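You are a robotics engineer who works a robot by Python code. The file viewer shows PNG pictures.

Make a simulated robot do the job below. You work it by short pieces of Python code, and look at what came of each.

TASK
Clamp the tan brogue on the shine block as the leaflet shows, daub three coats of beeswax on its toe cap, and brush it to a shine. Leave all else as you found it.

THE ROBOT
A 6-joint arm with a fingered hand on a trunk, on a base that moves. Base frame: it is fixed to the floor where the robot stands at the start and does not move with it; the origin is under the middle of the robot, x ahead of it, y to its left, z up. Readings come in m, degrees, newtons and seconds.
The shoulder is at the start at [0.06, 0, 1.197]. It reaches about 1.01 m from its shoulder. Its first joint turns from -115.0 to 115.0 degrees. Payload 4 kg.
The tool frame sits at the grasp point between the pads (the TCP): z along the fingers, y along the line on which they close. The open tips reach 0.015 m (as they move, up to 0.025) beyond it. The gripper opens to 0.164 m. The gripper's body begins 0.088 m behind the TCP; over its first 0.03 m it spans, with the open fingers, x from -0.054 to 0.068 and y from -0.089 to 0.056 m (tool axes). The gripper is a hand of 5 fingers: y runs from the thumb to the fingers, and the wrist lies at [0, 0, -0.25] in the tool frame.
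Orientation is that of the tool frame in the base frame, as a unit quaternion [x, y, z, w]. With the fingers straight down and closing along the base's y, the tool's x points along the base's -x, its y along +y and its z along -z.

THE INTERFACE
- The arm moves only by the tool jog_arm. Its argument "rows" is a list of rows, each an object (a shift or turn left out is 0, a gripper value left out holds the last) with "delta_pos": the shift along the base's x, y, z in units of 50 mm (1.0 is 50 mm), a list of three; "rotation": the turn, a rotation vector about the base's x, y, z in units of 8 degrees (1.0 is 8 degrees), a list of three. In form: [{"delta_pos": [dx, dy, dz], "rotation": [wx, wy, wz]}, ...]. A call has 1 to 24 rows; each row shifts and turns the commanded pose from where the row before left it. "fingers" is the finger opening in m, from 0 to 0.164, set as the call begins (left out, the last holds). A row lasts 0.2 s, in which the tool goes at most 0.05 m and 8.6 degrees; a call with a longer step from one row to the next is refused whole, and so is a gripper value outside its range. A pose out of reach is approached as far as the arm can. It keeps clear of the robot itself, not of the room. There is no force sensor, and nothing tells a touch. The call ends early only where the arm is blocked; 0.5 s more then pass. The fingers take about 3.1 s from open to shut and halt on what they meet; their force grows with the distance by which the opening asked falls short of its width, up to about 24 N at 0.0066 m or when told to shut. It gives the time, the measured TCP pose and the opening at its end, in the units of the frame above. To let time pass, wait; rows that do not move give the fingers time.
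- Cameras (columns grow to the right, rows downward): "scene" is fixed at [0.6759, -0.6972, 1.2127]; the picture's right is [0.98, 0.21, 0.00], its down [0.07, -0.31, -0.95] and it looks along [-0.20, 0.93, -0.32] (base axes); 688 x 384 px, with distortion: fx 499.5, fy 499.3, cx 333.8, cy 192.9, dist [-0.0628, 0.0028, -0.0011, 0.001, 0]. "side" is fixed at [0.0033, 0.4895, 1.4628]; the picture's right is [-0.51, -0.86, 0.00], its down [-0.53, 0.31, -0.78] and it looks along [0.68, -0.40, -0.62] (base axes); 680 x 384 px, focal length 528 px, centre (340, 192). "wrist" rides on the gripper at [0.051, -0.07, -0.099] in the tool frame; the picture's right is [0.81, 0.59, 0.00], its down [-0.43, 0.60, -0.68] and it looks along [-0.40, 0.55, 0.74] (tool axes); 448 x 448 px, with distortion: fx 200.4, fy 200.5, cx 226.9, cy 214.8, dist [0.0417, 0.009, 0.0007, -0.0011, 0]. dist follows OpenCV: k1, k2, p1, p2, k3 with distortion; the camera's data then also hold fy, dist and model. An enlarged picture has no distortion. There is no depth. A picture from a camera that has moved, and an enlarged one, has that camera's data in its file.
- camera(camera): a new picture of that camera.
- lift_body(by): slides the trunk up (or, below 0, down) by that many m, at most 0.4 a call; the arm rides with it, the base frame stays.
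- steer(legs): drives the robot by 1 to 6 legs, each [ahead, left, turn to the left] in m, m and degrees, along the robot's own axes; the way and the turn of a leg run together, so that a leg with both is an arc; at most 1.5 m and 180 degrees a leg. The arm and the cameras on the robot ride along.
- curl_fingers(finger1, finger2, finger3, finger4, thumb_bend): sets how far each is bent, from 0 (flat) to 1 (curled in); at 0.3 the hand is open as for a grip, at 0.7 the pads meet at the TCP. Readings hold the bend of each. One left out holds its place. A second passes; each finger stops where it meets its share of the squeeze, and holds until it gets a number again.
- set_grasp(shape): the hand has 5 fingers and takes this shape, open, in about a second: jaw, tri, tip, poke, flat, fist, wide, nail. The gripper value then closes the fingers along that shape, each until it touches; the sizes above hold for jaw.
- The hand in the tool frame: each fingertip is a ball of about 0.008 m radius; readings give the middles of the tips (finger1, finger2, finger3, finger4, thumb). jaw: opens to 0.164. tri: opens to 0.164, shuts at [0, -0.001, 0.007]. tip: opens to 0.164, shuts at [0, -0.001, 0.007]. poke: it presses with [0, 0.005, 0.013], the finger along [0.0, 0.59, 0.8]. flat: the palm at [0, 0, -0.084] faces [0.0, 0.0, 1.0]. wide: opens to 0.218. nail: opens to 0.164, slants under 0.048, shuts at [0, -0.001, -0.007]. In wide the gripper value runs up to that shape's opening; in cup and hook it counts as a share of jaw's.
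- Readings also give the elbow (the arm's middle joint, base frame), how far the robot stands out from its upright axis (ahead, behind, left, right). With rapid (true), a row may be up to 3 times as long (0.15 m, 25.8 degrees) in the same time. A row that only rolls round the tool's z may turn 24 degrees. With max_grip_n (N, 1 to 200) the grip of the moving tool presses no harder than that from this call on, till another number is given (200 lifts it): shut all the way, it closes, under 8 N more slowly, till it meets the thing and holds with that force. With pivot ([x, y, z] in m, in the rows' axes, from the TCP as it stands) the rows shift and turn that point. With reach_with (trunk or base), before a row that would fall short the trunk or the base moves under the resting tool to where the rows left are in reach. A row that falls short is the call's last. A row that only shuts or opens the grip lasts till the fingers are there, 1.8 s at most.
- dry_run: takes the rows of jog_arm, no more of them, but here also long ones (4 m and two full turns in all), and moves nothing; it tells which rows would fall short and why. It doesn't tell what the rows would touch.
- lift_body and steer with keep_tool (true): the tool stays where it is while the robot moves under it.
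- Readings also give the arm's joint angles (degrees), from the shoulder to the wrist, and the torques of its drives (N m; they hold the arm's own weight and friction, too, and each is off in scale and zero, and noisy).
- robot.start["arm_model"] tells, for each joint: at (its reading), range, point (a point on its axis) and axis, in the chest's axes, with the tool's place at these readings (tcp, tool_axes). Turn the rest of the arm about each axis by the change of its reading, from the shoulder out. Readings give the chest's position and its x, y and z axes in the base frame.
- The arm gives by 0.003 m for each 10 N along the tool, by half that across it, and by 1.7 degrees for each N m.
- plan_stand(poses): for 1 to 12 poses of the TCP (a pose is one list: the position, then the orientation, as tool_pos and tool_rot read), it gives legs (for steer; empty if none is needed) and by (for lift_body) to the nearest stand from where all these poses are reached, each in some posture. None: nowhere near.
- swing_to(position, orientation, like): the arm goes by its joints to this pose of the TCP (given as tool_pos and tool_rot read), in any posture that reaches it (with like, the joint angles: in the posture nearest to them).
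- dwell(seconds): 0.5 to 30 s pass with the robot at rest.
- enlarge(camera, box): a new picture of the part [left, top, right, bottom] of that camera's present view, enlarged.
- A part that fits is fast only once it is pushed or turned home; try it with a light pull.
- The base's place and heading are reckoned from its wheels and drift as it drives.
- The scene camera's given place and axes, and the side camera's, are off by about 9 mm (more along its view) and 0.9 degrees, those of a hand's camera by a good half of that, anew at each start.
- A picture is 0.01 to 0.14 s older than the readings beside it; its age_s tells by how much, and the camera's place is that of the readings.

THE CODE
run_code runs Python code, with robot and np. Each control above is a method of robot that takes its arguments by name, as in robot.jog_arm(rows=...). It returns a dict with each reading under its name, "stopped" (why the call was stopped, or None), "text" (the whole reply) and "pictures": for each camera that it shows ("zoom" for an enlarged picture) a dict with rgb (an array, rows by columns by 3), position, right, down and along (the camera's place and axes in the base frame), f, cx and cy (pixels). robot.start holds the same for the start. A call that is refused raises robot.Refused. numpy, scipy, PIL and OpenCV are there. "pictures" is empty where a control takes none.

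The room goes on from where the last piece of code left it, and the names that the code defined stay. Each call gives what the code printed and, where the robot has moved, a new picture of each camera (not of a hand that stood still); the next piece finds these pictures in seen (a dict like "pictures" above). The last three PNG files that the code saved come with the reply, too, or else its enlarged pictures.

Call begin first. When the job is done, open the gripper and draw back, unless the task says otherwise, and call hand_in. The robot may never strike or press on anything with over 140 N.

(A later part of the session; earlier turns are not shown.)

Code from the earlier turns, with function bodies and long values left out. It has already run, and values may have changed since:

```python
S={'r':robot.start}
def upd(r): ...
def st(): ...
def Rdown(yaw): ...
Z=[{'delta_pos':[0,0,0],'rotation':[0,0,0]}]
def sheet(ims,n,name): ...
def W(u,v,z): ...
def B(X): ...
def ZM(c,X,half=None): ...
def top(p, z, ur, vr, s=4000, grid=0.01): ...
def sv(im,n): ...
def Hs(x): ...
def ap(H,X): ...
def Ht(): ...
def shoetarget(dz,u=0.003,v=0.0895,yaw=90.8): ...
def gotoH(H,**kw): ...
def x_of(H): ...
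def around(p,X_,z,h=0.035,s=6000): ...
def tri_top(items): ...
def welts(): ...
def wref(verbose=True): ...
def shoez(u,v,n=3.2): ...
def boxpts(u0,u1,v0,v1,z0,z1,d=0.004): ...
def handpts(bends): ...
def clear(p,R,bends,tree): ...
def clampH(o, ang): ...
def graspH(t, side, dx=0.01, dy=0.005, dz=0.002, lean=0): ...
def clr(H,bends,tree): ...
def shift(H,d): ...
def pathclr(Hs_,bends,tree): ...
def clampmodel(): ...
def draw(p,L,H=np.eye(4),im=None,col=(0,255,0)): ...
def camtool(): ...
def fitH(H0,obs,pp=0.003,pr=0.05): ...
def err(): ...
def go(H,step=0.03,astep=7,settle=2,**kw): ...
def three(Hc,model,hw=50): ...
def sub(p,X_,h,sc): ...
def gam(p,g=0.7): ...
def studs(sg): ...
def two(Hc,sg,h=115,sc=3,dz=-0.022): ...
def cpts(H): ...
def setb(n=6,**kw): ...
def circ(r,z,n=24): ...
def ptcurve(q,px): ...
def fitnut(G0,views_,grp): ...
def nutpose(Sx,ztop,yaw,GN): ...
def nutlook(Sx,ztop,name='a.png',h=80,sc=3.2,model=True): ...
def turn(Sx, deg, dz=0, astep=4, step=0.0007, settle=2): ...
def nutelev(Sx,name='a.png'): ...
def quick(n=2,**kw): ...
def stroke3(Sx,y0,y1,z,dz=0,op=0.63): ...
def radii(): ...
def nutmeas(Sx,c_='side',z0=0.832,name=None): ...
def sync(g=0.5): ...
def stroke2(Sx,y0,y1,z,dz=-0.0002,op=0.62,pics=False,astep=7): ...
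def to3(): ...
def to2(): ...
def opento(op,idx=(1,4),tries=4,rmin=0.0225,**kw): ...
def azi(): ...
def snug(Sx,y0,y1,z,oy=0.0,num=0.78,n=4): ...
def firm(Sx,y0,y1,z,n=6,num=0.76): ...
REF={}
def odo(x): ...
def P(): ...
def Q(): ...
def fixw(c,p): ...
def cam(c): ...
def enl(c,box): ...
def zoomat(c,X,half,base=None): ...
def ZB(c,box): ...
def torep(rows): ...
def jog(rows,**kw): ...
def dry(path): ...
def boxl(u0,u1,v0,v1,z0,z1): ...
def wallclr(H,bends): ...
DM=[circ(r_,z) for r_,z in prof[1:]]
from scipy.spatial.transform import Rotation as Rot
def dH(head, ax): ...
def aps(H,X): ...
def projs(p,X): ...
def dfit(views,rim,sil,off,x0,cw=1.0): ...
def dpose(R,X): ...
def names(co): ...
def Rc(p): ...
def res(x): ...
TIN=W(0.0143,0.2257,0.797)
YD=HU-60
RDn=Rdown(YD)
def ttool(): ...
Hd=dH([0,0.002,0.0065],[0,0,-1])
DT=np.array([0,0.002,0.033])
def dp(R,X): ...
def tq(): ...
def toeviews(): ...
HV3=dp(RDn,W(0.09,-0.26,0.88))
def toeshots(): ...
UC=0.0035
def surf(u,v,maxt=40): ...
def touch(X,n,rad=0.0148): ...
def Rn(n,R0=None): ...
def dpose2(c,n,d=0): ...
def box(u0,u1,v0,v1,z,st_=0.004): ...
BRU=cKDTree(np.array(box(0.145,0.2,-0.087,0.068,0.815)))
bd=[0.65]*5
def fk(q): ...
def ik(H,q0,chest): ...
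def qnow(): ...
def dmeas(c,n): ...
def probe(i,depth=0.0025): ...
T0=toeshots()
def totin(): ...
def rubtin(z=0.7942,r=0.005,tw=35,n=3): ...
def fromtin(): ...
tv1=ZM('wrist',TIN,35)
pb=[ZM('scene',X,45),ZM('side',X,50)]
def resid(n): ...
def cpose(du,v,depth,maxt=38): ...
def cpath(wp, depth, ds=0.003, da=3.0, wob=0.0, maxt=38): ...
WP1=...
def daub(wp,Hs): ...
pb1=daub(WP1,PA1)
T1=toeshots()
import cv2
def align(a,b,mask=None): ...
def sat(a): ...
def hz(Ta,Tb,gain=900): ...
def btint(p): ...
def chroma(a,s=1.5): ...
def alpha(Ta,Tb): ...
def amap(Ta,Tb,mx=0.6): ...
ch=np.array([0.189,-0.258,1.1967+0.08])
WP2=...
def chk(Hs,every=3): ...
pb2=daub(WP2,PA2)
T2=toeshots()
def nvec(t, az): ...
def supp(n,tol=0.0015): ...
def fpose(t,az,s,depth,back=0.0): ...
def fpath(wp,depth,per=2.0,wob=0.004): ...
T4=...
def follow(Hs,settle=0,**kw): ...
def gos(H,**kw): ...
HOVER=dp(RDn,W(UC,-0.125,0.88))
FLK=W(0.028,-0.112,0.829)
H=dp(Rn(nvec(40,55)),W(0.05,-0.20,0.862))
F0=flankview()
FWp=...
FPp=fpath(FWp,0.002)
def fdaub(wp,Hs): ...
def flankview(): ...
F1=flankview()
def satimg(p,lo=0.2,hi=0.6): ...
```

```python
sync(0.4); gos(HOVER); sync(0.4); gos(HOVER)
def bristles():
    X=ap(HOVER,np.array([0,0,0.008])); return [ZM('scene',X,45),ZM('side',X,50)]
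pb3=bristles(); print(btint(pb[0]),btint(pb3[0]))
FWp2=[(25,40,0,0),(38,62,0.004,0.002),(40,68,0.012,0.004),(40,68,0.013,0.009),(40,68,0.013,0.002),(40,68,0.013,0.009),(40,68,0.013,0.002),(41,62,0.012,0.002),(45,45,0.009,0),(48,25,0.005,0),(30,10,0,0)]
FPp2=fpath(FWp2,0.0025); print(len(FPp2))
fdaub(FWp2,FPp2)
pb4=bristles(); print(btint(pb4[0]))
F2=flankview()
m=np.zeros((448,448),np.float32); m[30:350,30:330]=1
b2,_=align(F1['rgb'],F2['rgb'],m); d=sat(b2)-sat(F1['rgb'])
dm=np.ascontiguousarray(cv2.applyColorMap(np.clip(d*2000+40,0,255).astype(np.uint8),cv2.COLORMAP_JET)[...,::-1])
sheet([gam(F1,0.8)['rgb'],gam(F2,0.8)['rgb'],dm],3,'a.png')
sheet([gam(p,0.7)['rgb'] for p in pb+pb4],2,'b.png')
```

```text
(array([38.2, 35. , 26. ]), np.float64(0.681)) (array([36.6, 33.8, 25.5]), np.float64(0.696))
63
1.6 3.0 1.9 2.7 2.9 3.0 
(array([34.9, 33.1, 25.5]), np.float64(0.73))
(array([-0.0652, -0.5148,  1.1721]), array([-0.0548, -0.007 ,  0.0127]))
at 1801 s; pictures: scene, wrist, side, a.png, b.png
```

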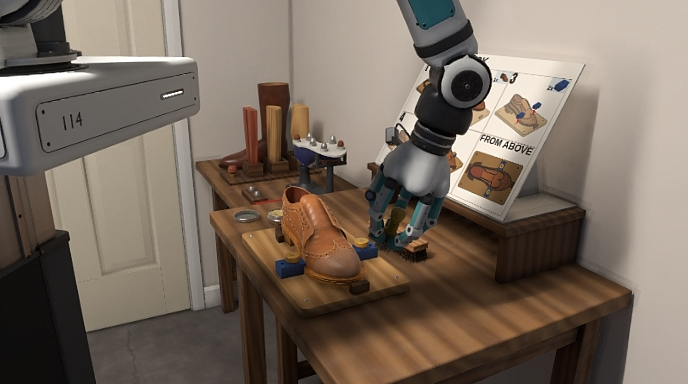

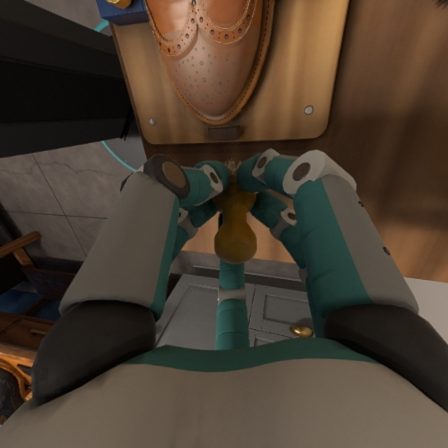

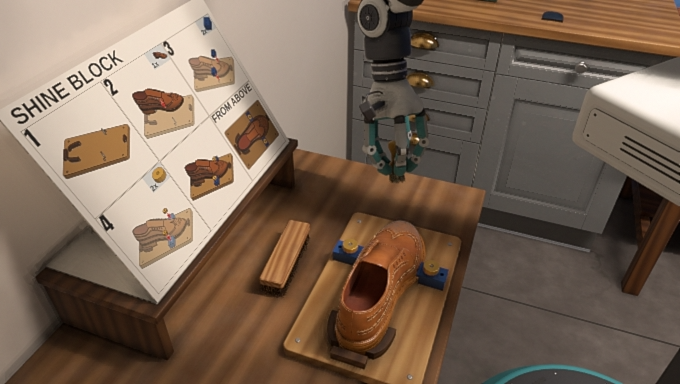

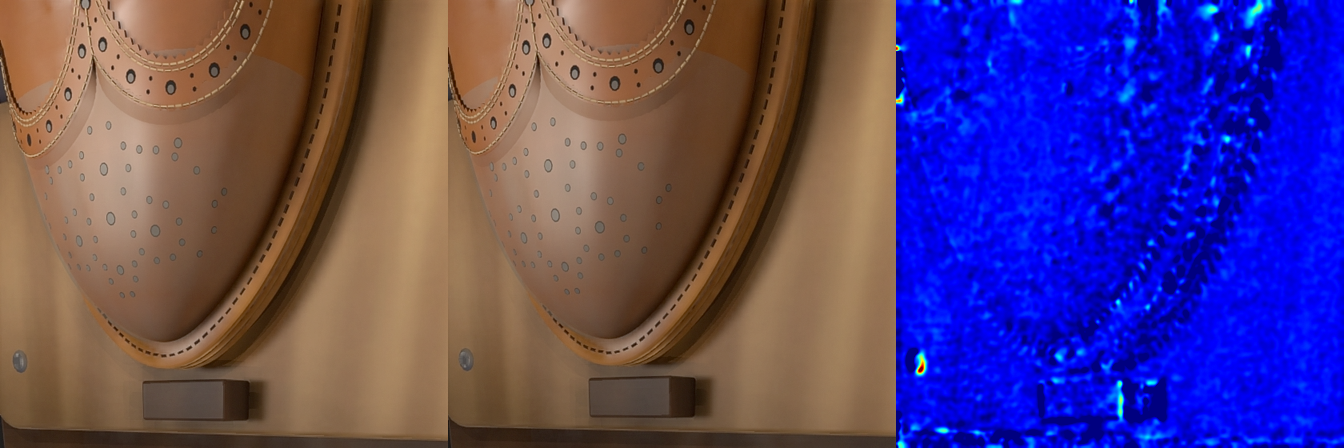

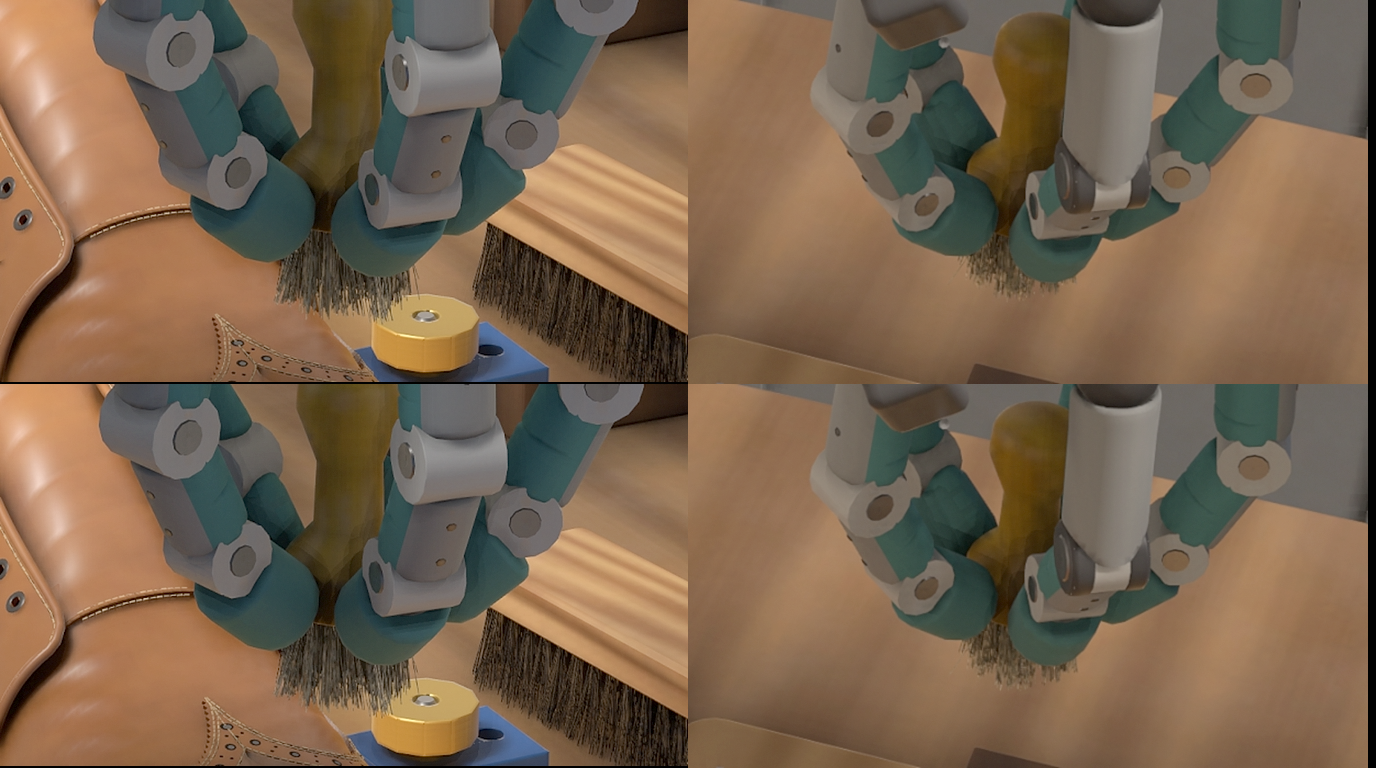

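```python
T5=toeshots(); REF['T5']=T5
for _ in range(2): upd(robot.dwell(seconds=30))
T6=toeshots(); REF['T6']=T6
sheet(hz(T5,T6,2000),2,'a.png')
sheet([T6[0]['rgb'],T6[1]['rgb'],gam(T6[2],0.7)['rgb'],hz(T0,T6)[2]],2,'b.png')
def hazeval(T):
    out=[]
    for i,(y0,y1,x0,x1) in [(0,(125,200,300,400)),(0,(250,290,200,280)),(0,(200,250,125,160)),(1,(140,185,300,420))]:
        a=T[i]['rgb'][y0:y1,x0:x1].reshape(-1,3).astype(float); m=np.median(a,axis=0); out.append((m.round(0).astype(int).tolist(),round(m[2]/m[0],3)))
    return out
for n_,T in [('T0',T0),('T1',T1),('T2',T2),('T4',T4),('T5',T5),('T6',T6)]: print(n_,hazeval(T))
```

```text
T0 [([141, 84, 48], np.float64(0.34)), ([112, 63, 32], np.float64(0.286)), ([129, 73, 38], np.float64(0.295)), ([127, 71, 38], np.float64(0.299))]
T1 [([133, 95, 70], np.float64(0.526)), ([111, 65, 37], np.float64(0.333)), ([130, 73, 38], np.float64(0.292)), ([119, 82, 60], np.float64(0.504))]
T2 [([133, 96, 71], np.float64(0.534)), ([110, 67, 42], np.float64(0.382)), ([129, 72, 37], np.float64(0.287)), ([120, 82, 61], np.float64(0.508))]
T4 [([140, 101, 74], np.float64(0.529)), ([114, 76, 54], np.float64(0.474)), ([127, 85, 60], np.float64(0.472)), ([127, 87, 63], np.float64(0.496))]
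T5 [([131, 94, 70], np.float64(0.534)), ([106, 71, 51], np.float64(0.481)), ([126, 84, 58], np.float64(0.46)), ([118, 82, 61], np.float64(0.517))]
T6 [([131, 94, 70], np.float64(0.534)), ([106, 71, 51], np.float64(0.481)), ([126, 84, 58], np.float64(0.46)), ([118, 82, 60], np.float64(0.508))]
at 1868 s; pictures: scene, wrist, side, a.png, b.png
```

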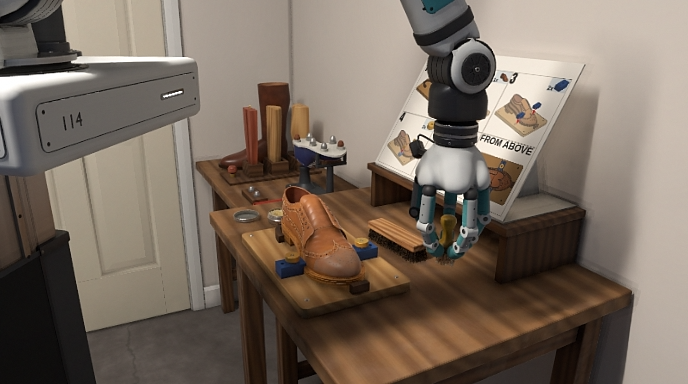

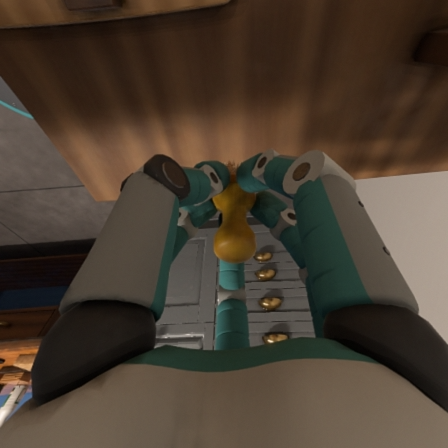

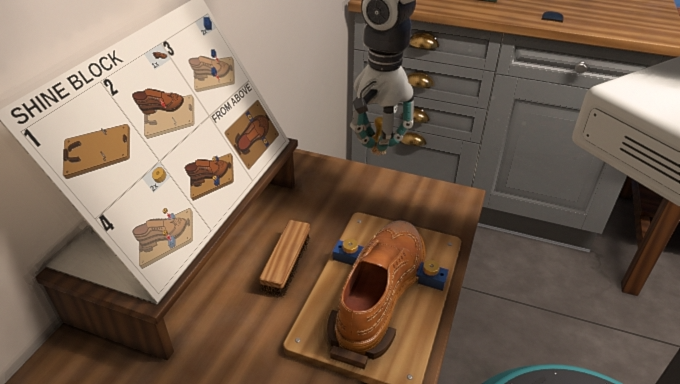

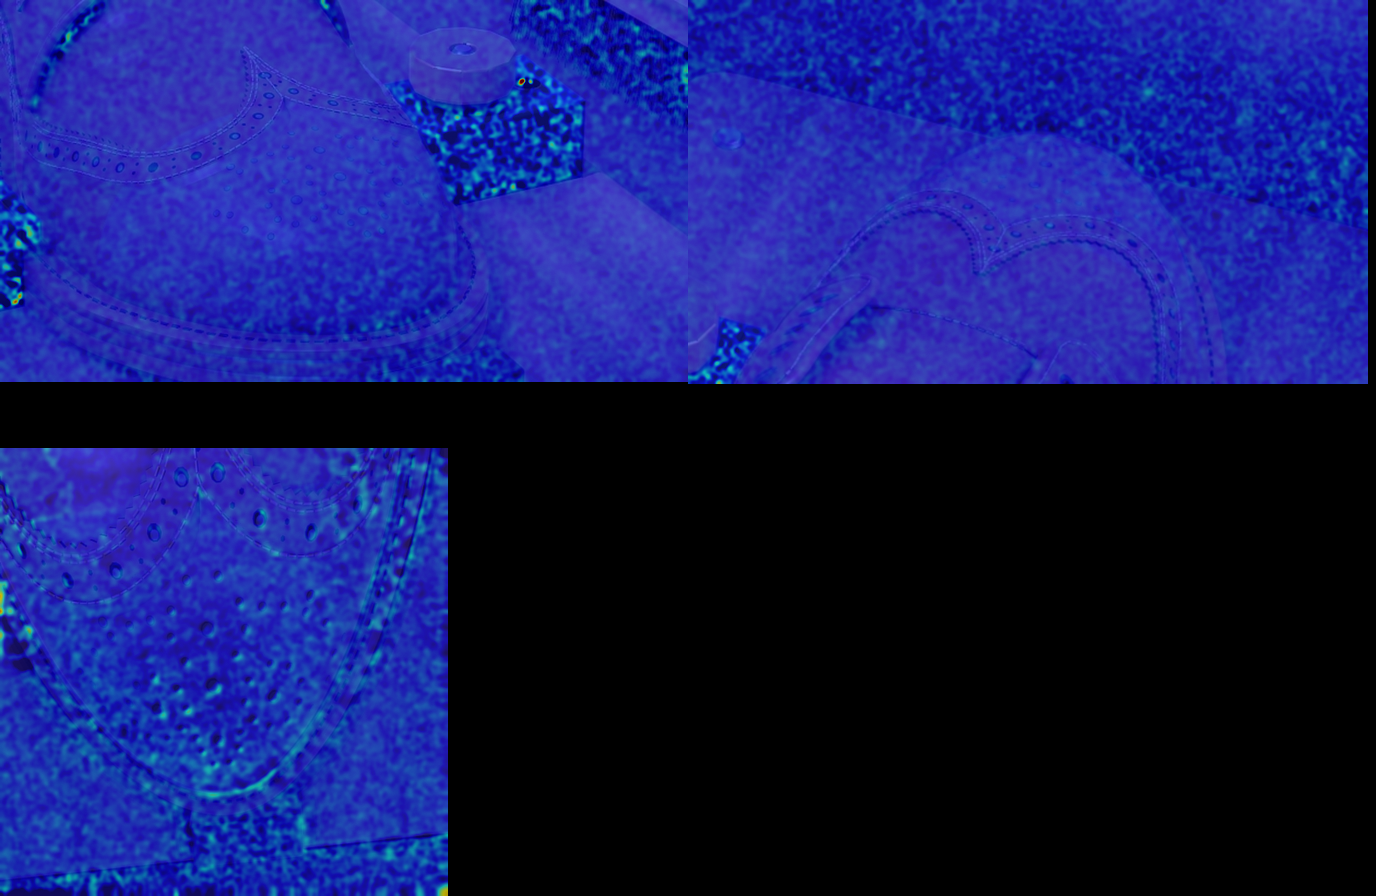

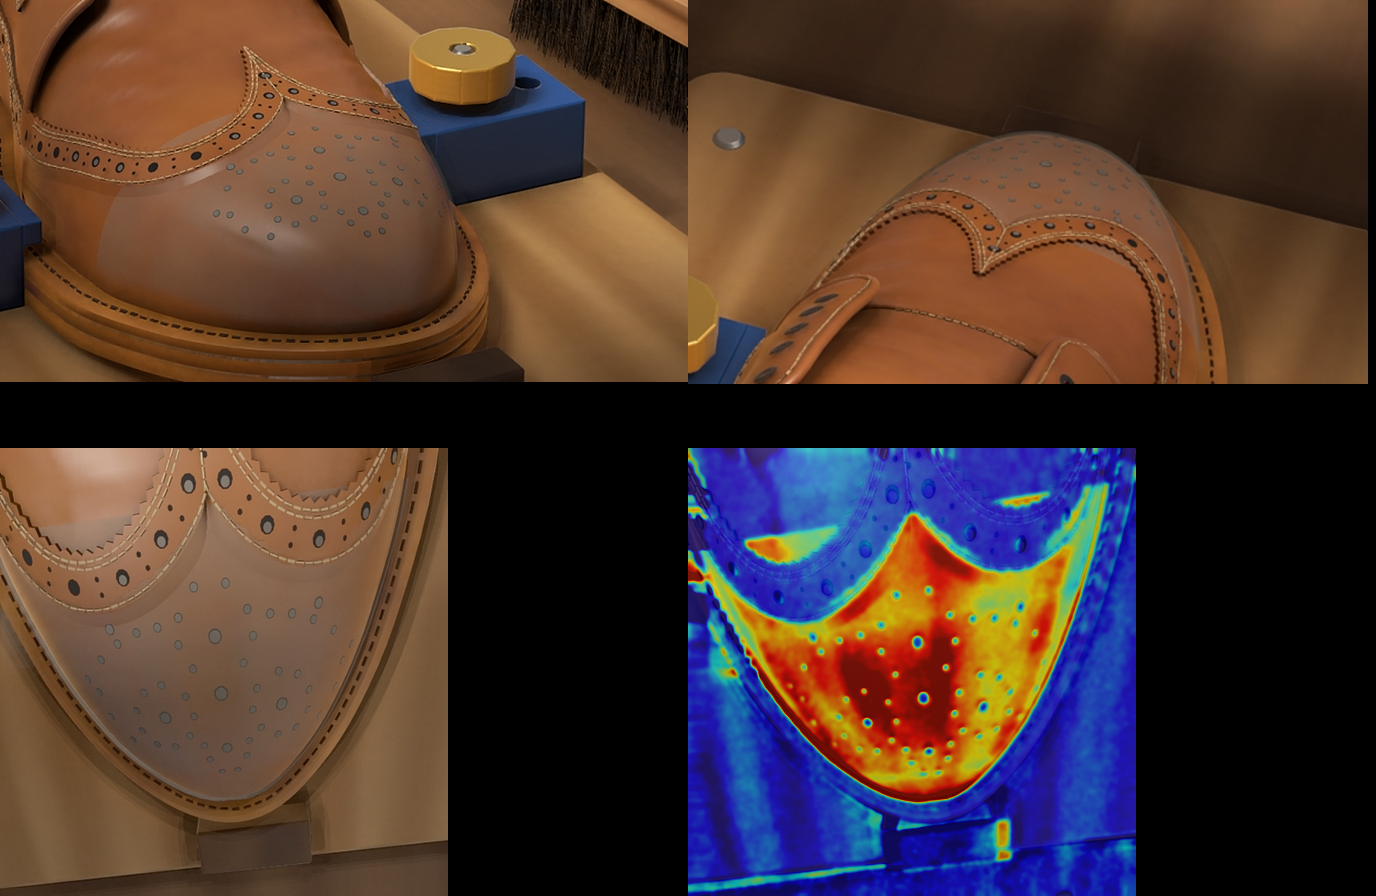

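```python
TC=np.array([0.0118,0.2277])
def rubtin(sg=1,z=0.7942,r=0.005,tw=35,N=72,dxy=(0,0)):
    Hs=[]
    for k in range(1,N+1):
        a=sg*2*np.pi*k/12; rr=r*min(1,k/4,(N-k)/4); y=sg*tw*np.sin(2*np.pi*k/36)
        Hs.append(dp(Rdown(YD+y),W(TC[0]+rr*np.cos(a)+dxy[0]*k/N,TC[1]+rr*np.sin(a)+dxy[1]*k/N,z)))
    return follow(Hs,settle=0)
def load(sg,dxy=(0,0)):
    for X in [W(0.02,-0.13,0.96),W(TC[0],TC[1],0.96),W(TC[0],TC[1],0.83)]: gos(dp(RDn,X),step=0.04)
    sync(0.4); go(dp(RDn,W(TC[0],TC[1],0.803)),step=0.008); go(dp(RDn,W(TC[0],TC[1],0.7942)),step=0.002)
    print('in wax',B(ap(Ht(),DT)).round(4))
    for c_,m_,t_ in rubtin(sg,dxy=dxy): print(((m_[:3,3]-c_[:3,3])*1000).round(1),t_.round(1))
    go(shift(S['cmd'],[0,0,0.015]),step=0.004,settle=0)
    gos(dp(RDn,W(TC[0],TC[1],0.94)),step=0.04); gos(dp(RDn,W(TC[0],TC[1]-0.05,0.94)),step=0.04)
    t=ZM('wrist',TIN,42)
    gos(dp(RDn,W(UC,-0.125,0.96)),step=0.04); gos(HOVER); sync(0.4); gos(HOVER)
    return t
tv2=load(-1,(0.001,-0.001))
pb5=bristles(); print(btint(pb5[0]))
sheet([top(p,0.797,(-0.025,0.055),(0.185,0.265),s=5000) for p in [REF['tin'][2],tv1,tv2]],3,'b.png')
sheet([gam(p,0.7)['rgb'] for p in pb4+pb5],2,'a.png')
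```

```text
in wax [0.0124 0.2273 0.7978]
[0.3 2.1 2.3] [  0.5 -22.5   0.6  -5.4  -0.3   0.   -0.1]
[-0.4  2.1  4.6] [  1.  -22.4   0.8  -4.4  -0.3   0.1  -0.2]
[0.  2.5 3.5] [  0.3 -21.3   0.6  -4.   -0.1   0.5  -0.1]
(array([37.3, 34.5, 25.7]), np.float64(0.689))
at 1903 s; pictures: scene, wrist, side, b.png, a.png
```

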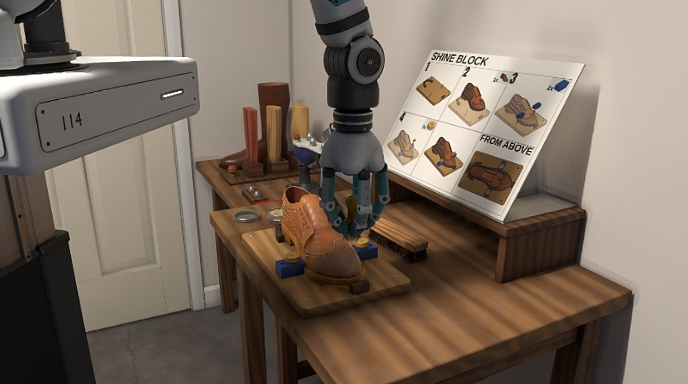

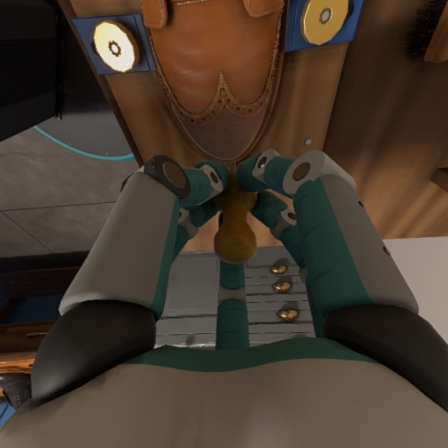

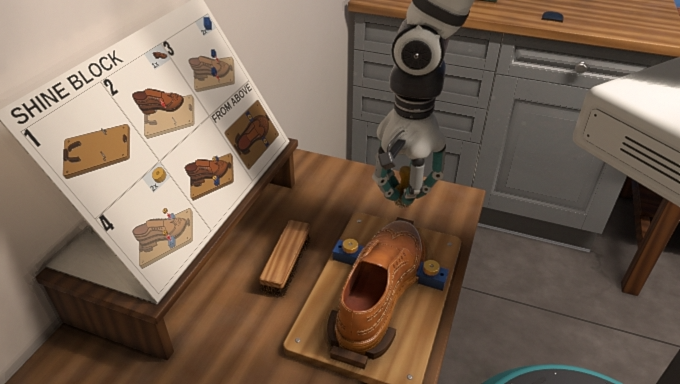

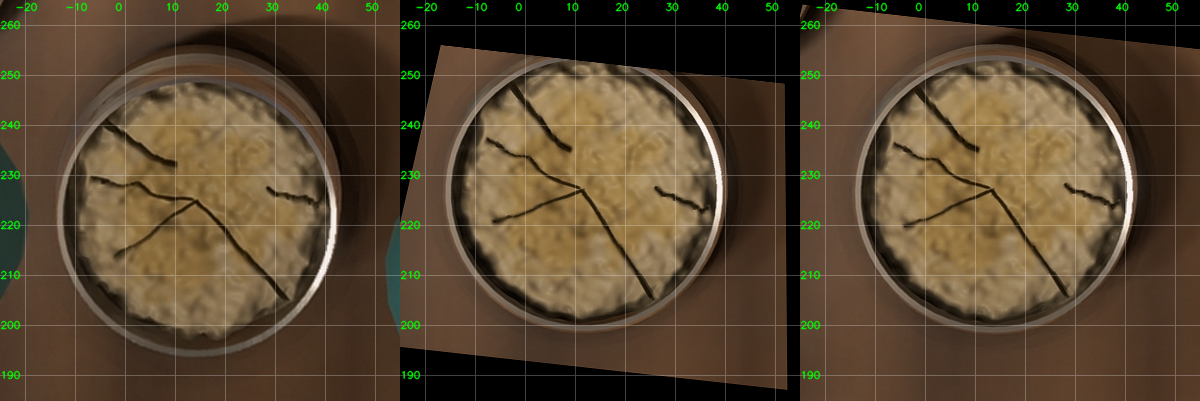

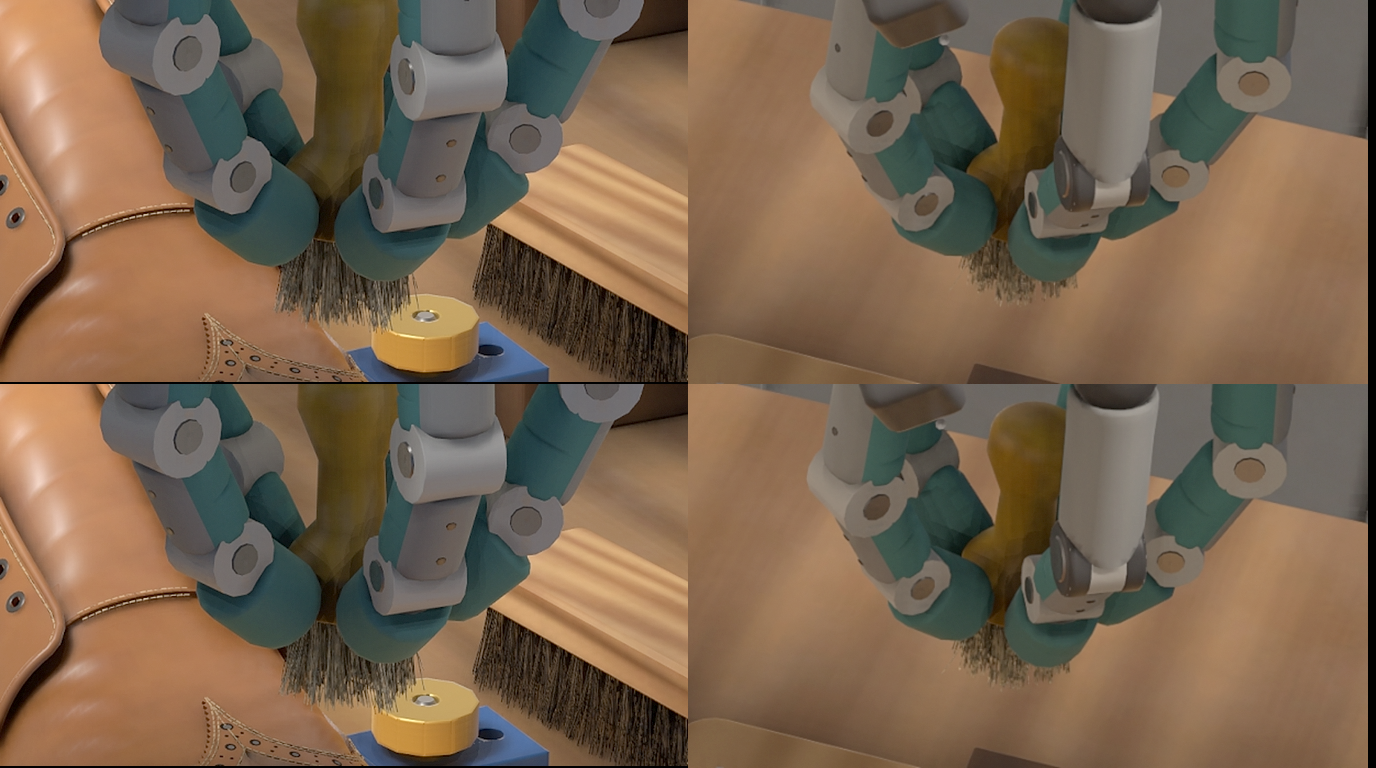

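```python
DT=np.array([0,0.002,0.0337])
PA1=cpath(WP1,0.002)
def daub(wp,Hs):
    gos(cpose(*wp[0],-0.012),step=0.02,astep=5); go(cpose(*wp[0],-0.003),step=0.004,settle=0); go(cpose(*wp[0],0.002),step=0.002)
    for i in range(0,len(Hs),12):
        for c_,m_,t_ in follow(Hs[i:i+12]): print((-(m_[:3,3]-c_[:3,3])@c_[:3,2]*1000).round(1),end=' ')
    print()
    go(cpose(*wp[-1],-0.012),step=0.004,settle=0)
    gos(HOVER); sync(0.4); gos(HOVER)
daub(WP1,PA1)
T7=toeshots(); REF['T7']=T7
print(hazeval(T6)); print(hazeval(T7))
sheet(hz(T6,T7,2000),2,'a.png')
sheet([T6[0]['rgb'],T7[0]['rgb'],T6[1]['rgb'],T7[1]['rgb']],2,'b.png')
```

```text
2.1 0.8 1.4 4.5 1.4 2.2 1.5 
[([131, 94, 70], np.float64(0.534)), ([106, 71, 51], np.float64(0.481)), ([126, 84, 58], np.float64(0.46)), ([118, 82, 60], np.float64(0.508))]
[([132, 95, 71], np.float64(0.538)), ([106, 71, 50], np.float64(0.472)), ([125, 84, 59], np.float64(0.472)), ([119, 82, 61], np.float64(0.513))]
at 1934 s; pictures: scene, wrist, side, a.png, b.png
```

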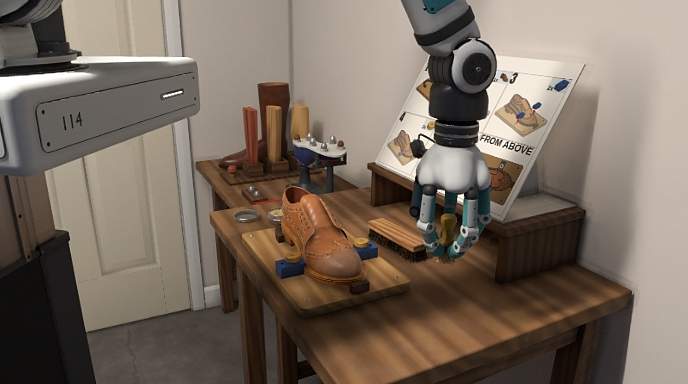

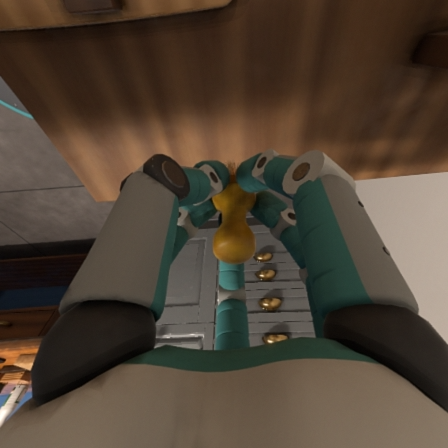

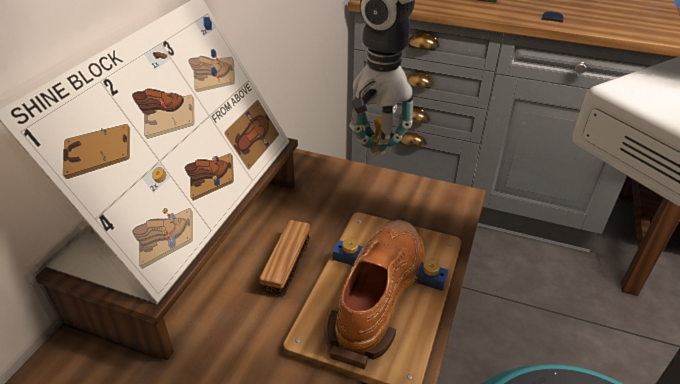

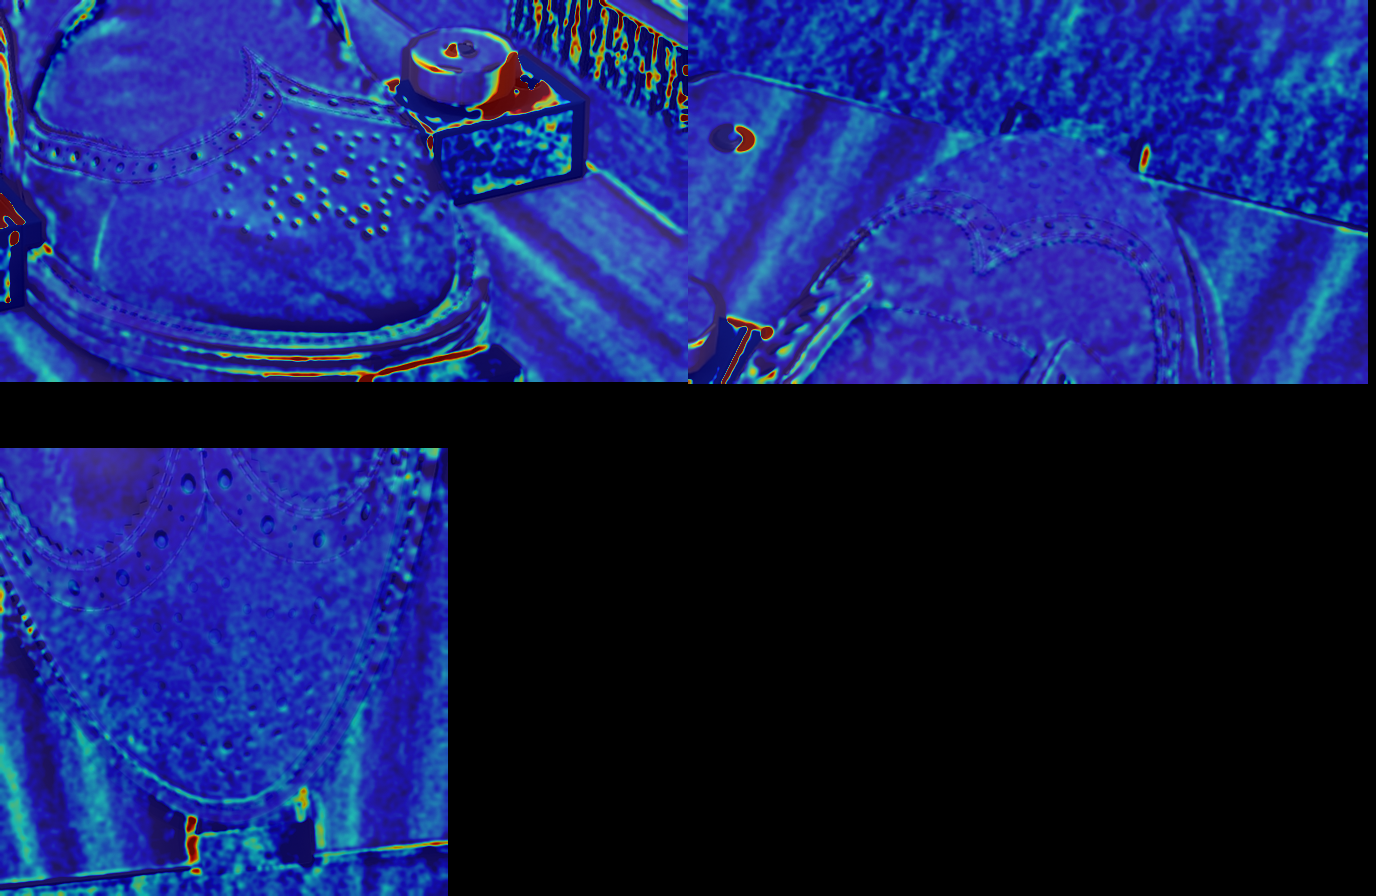

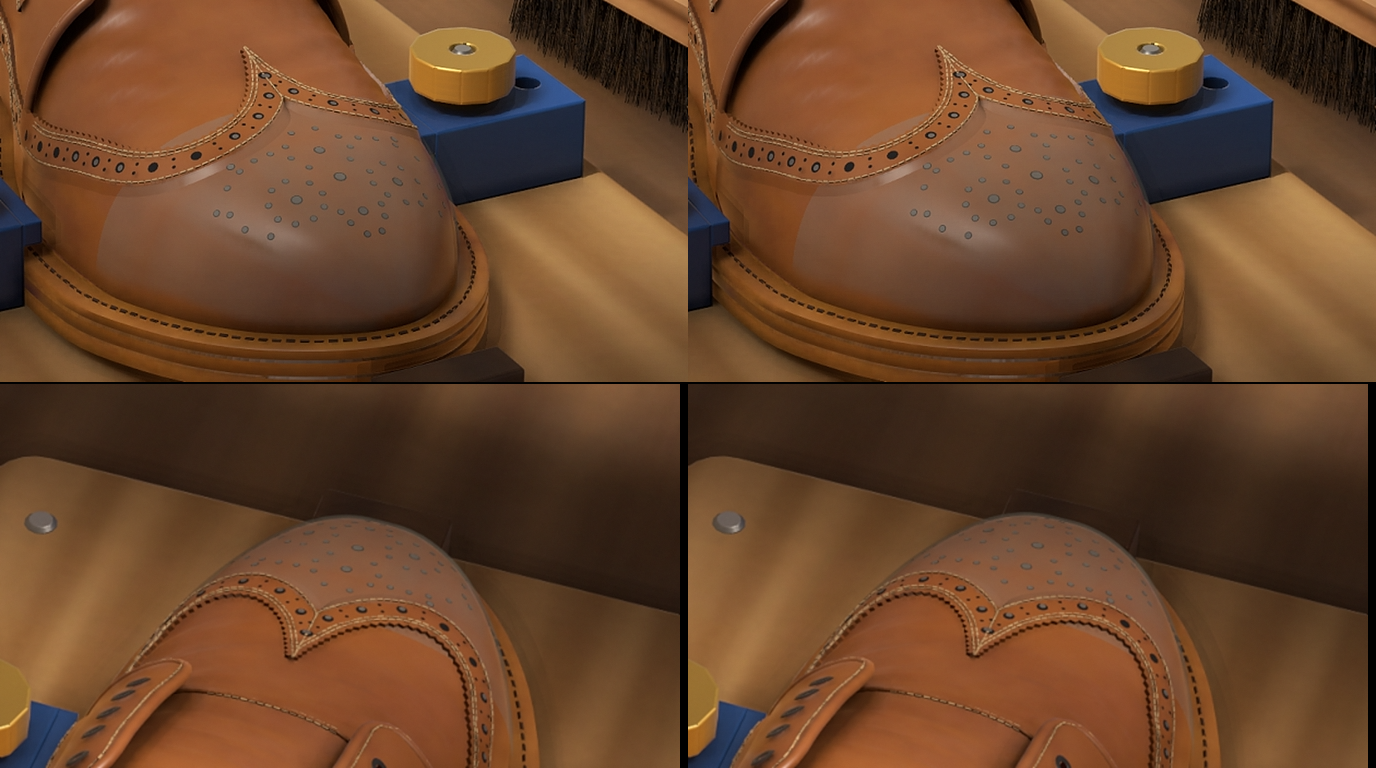

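```python
gos(HOVER); pb6=bristles()
L=[pb,pb1,pb2,pb3,pb4,pb5,pb6]
base=pb[0]['rgb']; m=np.zeros(base.shape[:2],np.float32); m[225:300,285:370]=1
tiles=[]
for q in L:
    b2,Wm=align(base,q[0]['rgb'],m)
    a=b2[262:290,295:362].reshape(-1,3).astype(float); mm=a.mean(0)
    f_=b2[215:245,215:280].reshape(-1,3).astype(float).mean(0)
    print(mm.round(1),(mm[2]/mm[1]).round(3),(mm[0]/mm[1]).round(3),(f_[2]/f_[1]).round(3),Wm[:,2].round(1))
    tiles.append(cv2.resize((255*(b2[220:330,265:425]/255.)**0.6).astype(np.uint8),None,fx=2,fy=2))
sheet(tiles,4,'a.png')
```

```text
[41.4 35.  25.2] 0.72 1.181 0.932 [ 0. -0.]
[41.9 35.2 25.5] 0.725 1.19 0.935 [5.1 0.4]
[42.6 35.6 26. ] 0.731 1.198 0.953 [ 6.5 -9.9]
[41.6 34.7 25.2] 0.727 1.198 0.916 [ 11.7 -14.2]
[40.6 34.4 25.6] 0.745 1.183 0.918 [ 15.9 -10.2]
[43.5 36.4 25.8] 0.71 1.195 0.913 [ 11.6 -20.9]
[42.7 35.7 25.8] 0.723 1.195 0.86 [ 4.3 15.2]
at 1936 s; pictures: scene, wrist, side, a.png
```

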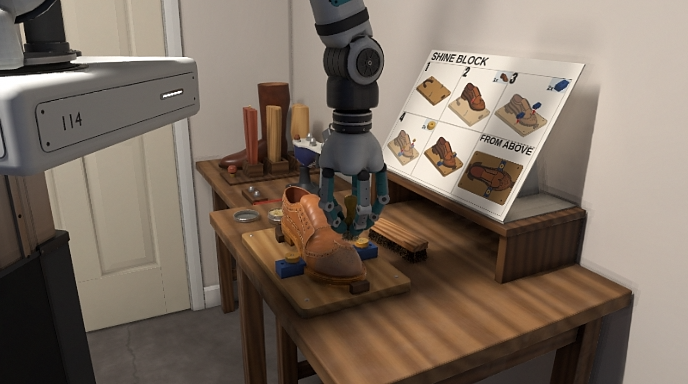

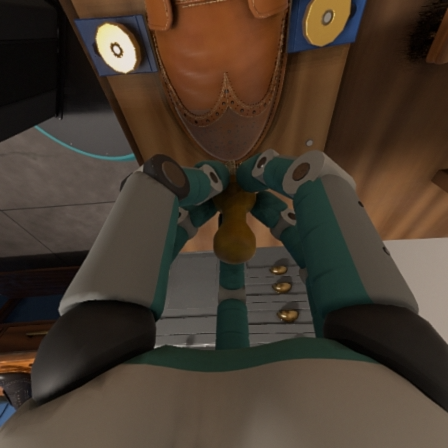

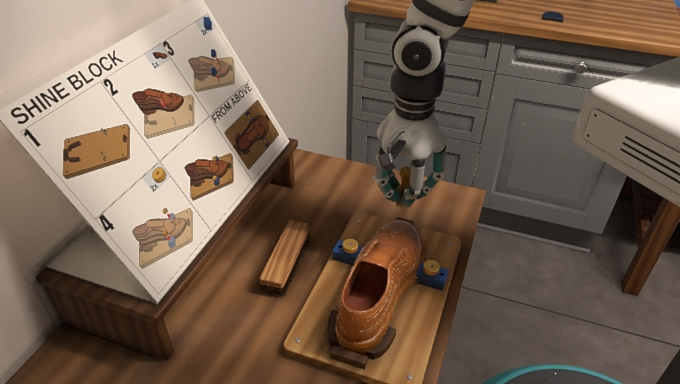

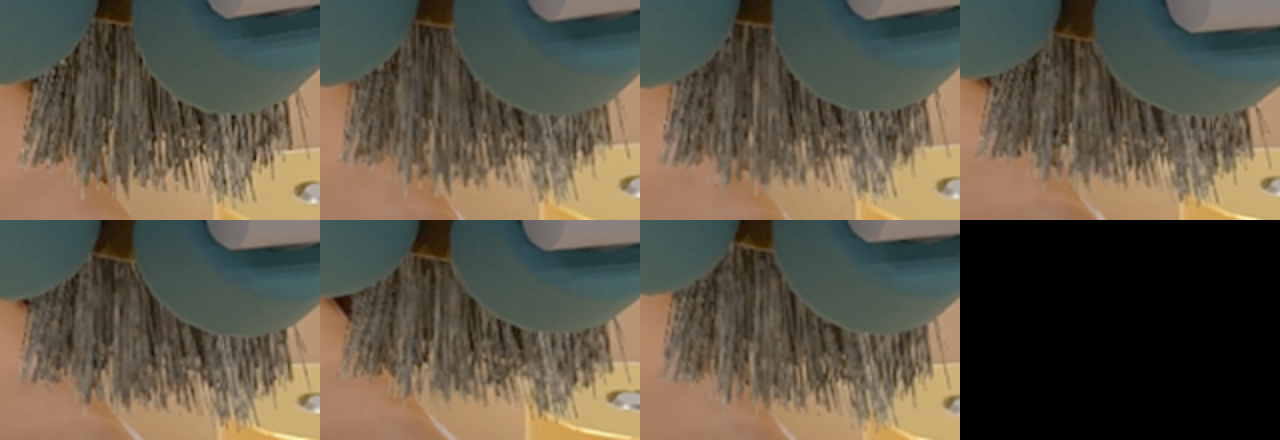

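```python
PA2=cpath(WP2,0.002,ds=0.002,da=2.5,wob=0.003,maxt=40)
FWn=[(30,0,0,0),(48,0,0.003,0),(48,-25,0.004,0),(48,-50,0.006,0),(45,-63,0.008,0.002),(42,-68,0.012,0.004),(42,-68,0.012,0.008),(42,-68,0.012,0.002),(42,-68,0.012,0.008),(42,-68,0.012,0.002),(42,-68,0.012,0.008),(45,-63,0.010,0.0),(48,-50,0.007,0),(48,-25,0.005,0),(48,0,0.003,0),(30,0,0,0)]
FPn=fpath(FWn,0.0025); FPp=fpath(FWp,0.0025)
q=np.array([-20,57,109,58,46,-12.]); out=[]
for H in FPn[::2]:
    q,e=ik(H,q,ch); out.append(q)
out=np.array(out); print(len(FPn),out.min(0).round(0),out.max(0).round(0))
sync(0.4); gos(HOVER)
daub(WP2,PA2)
fdaub(FWn,FPn)
fdaub(FWp,FPp); st(); print(ttool().round(4))
pb7=bristles()
T8=toeshots(); REF['T8']=T8
print(hazeval(T8))
sheet([T8[0]['rgb'],T8[1]['rgb'],hz(T7,T8,2000)[0],gam(pb7[0],0.7)['rgb']],2,'a.png')
```

```text
98 [ -39.   53.  105.   57.   38. -108.] [-13.  63. 143. 163.  64.  -8.]
OFF [2.5 0.6 3.3] [-0.1  0.1 -0. ]
2.3 2.0 1.7 1.5 1.4 3.3 2.7 2.4 2.6 
1.8 1.5 2.0 1.2 2.1 0.9 1.1 0.1 1.0 
4.1 1.9 1.2 1.2 1.1 2.0 2.6 1.0 
t 2032.4 pos [0.5471, 0.0447, 0.9129] rot [0.822, 0.57, -0.003, 0.0] w 0.0194 j [-44.4, 38.4, 0.0, 121.0, 0.3, 20.7, 64.8] bend [0.65, 0.64, 0.64, 0.65, 0.66]
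[[ 0.0184 -0.0062  0.006 ]
 [ 0.0122  0.0172  0.0064]
 [-0.0114  0.0164  0.0067]
 [-0.0174 -0.005   0.0064]
 [ 0.0004 -0.017   0.006 ]]
[([131, 94, 70], np.float64(0.534)), ([106, 71, 51], np.float64(0.481)), ([126, 84, 58], np.float64(0.46)), ([118, 82, 60], np.float64(0.508))]
at 2036 s; pictures: scene, wrist, side, a.png
```

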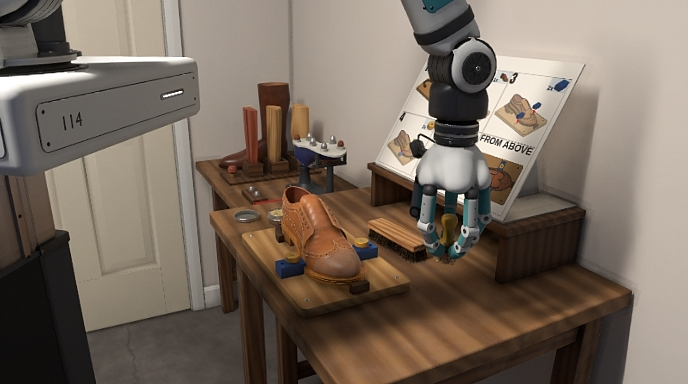

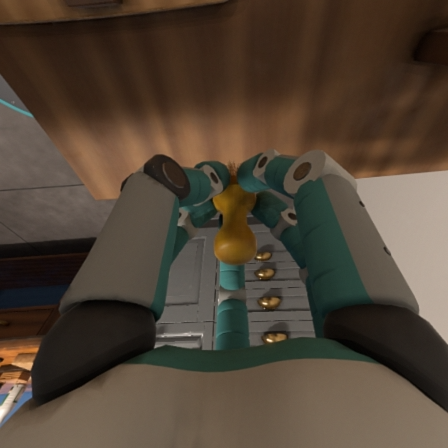

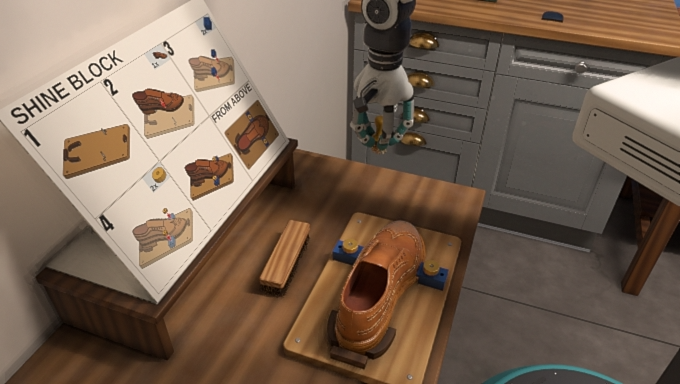

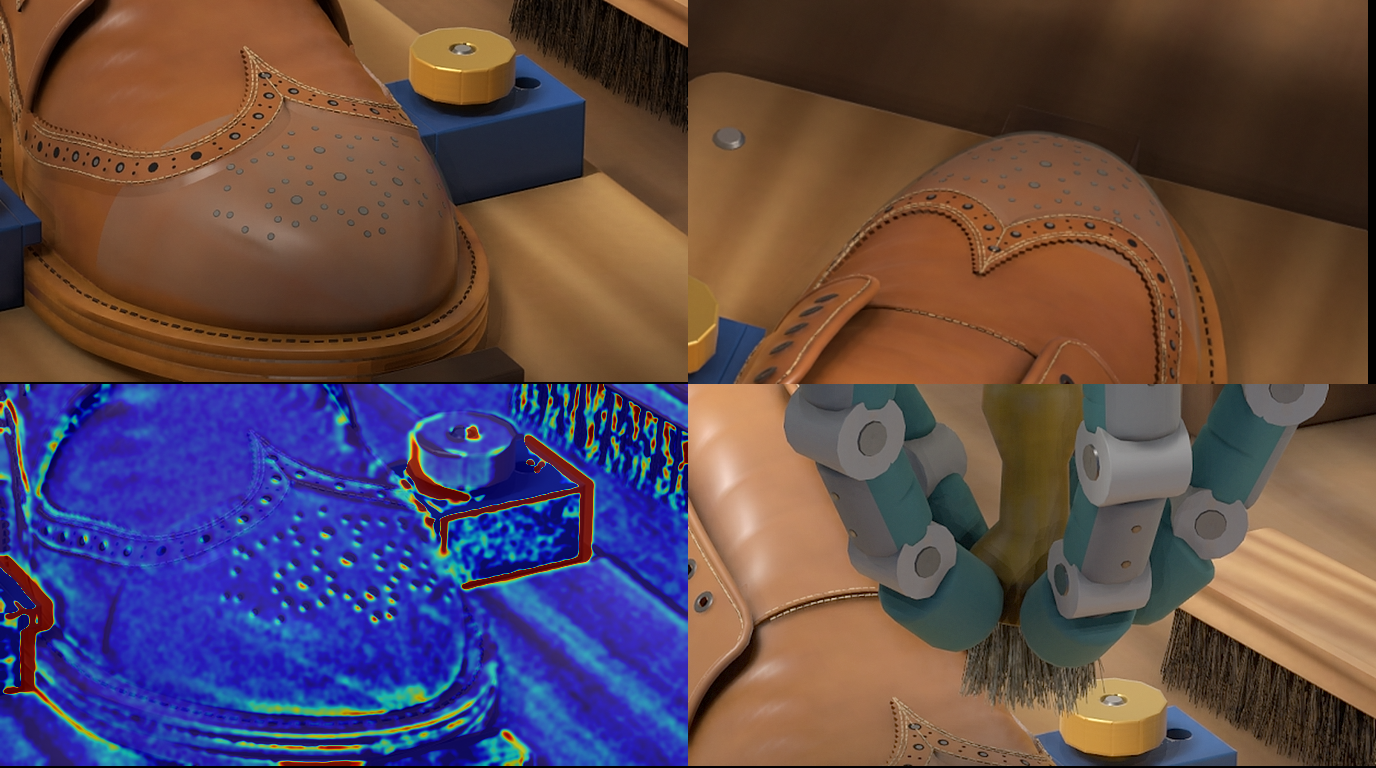

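```python
FPn=fpath(FWn,0.0036); FPp=fpath(FWp,0.0034)
gos(HOVER); sync(0.4); gos(HOVER)
fdaub(FWp,FPp)
fdaub(FWn,FPn); st(); print(ttool().round(4))
T9=toeshots(); print(hazeval(T9))
for _ in range(2): upd(robot.dwell(seconds=30))
gos(HOVER); pb8=bristles()
sheet([T9[0]['rgb'],T9[1]['rgb']]+[draw(gam(p,0.7),DM,Ht()@Hd) for p in pb8],2,'a.png')
```

```text
3.3 1.6 1.9 1.3 2.7 1.6 3.2 2.0 
2.4 2.2 2.7 2.1 3.5 2.7 2.9 1.7 2.5 
t 2105.3 pos [0.5464, 0.0451, 0.9135] rot [0.823, 0.569, -0.001, -0.003] w 0.0201 j [-44.4, 38.3, 0.0, 121.2, 0.6, 20.4, 64.7] bend [0.65, 0.64, 0.64, 0.66, 0.66]
[[ 0.0194 -0.0057  0.0059]
 [ 0.0123  0.0167  0.0069]
 [-0.0104  0.0159  0.0072]
 [-0.0167 -0.0051  0.0065]
 [ 0.0004 -0.0168  0.0068]]
[([134, 97, 71], np.float64(0.53)), ([108, 72, 51], np.float64(0.472)), ([125, 83, 59], np.float64(0.472)), ([120, 83, 61], np.float64(0.508))]
at 2171 s; pictures: scene, wrist, side, a.png
```

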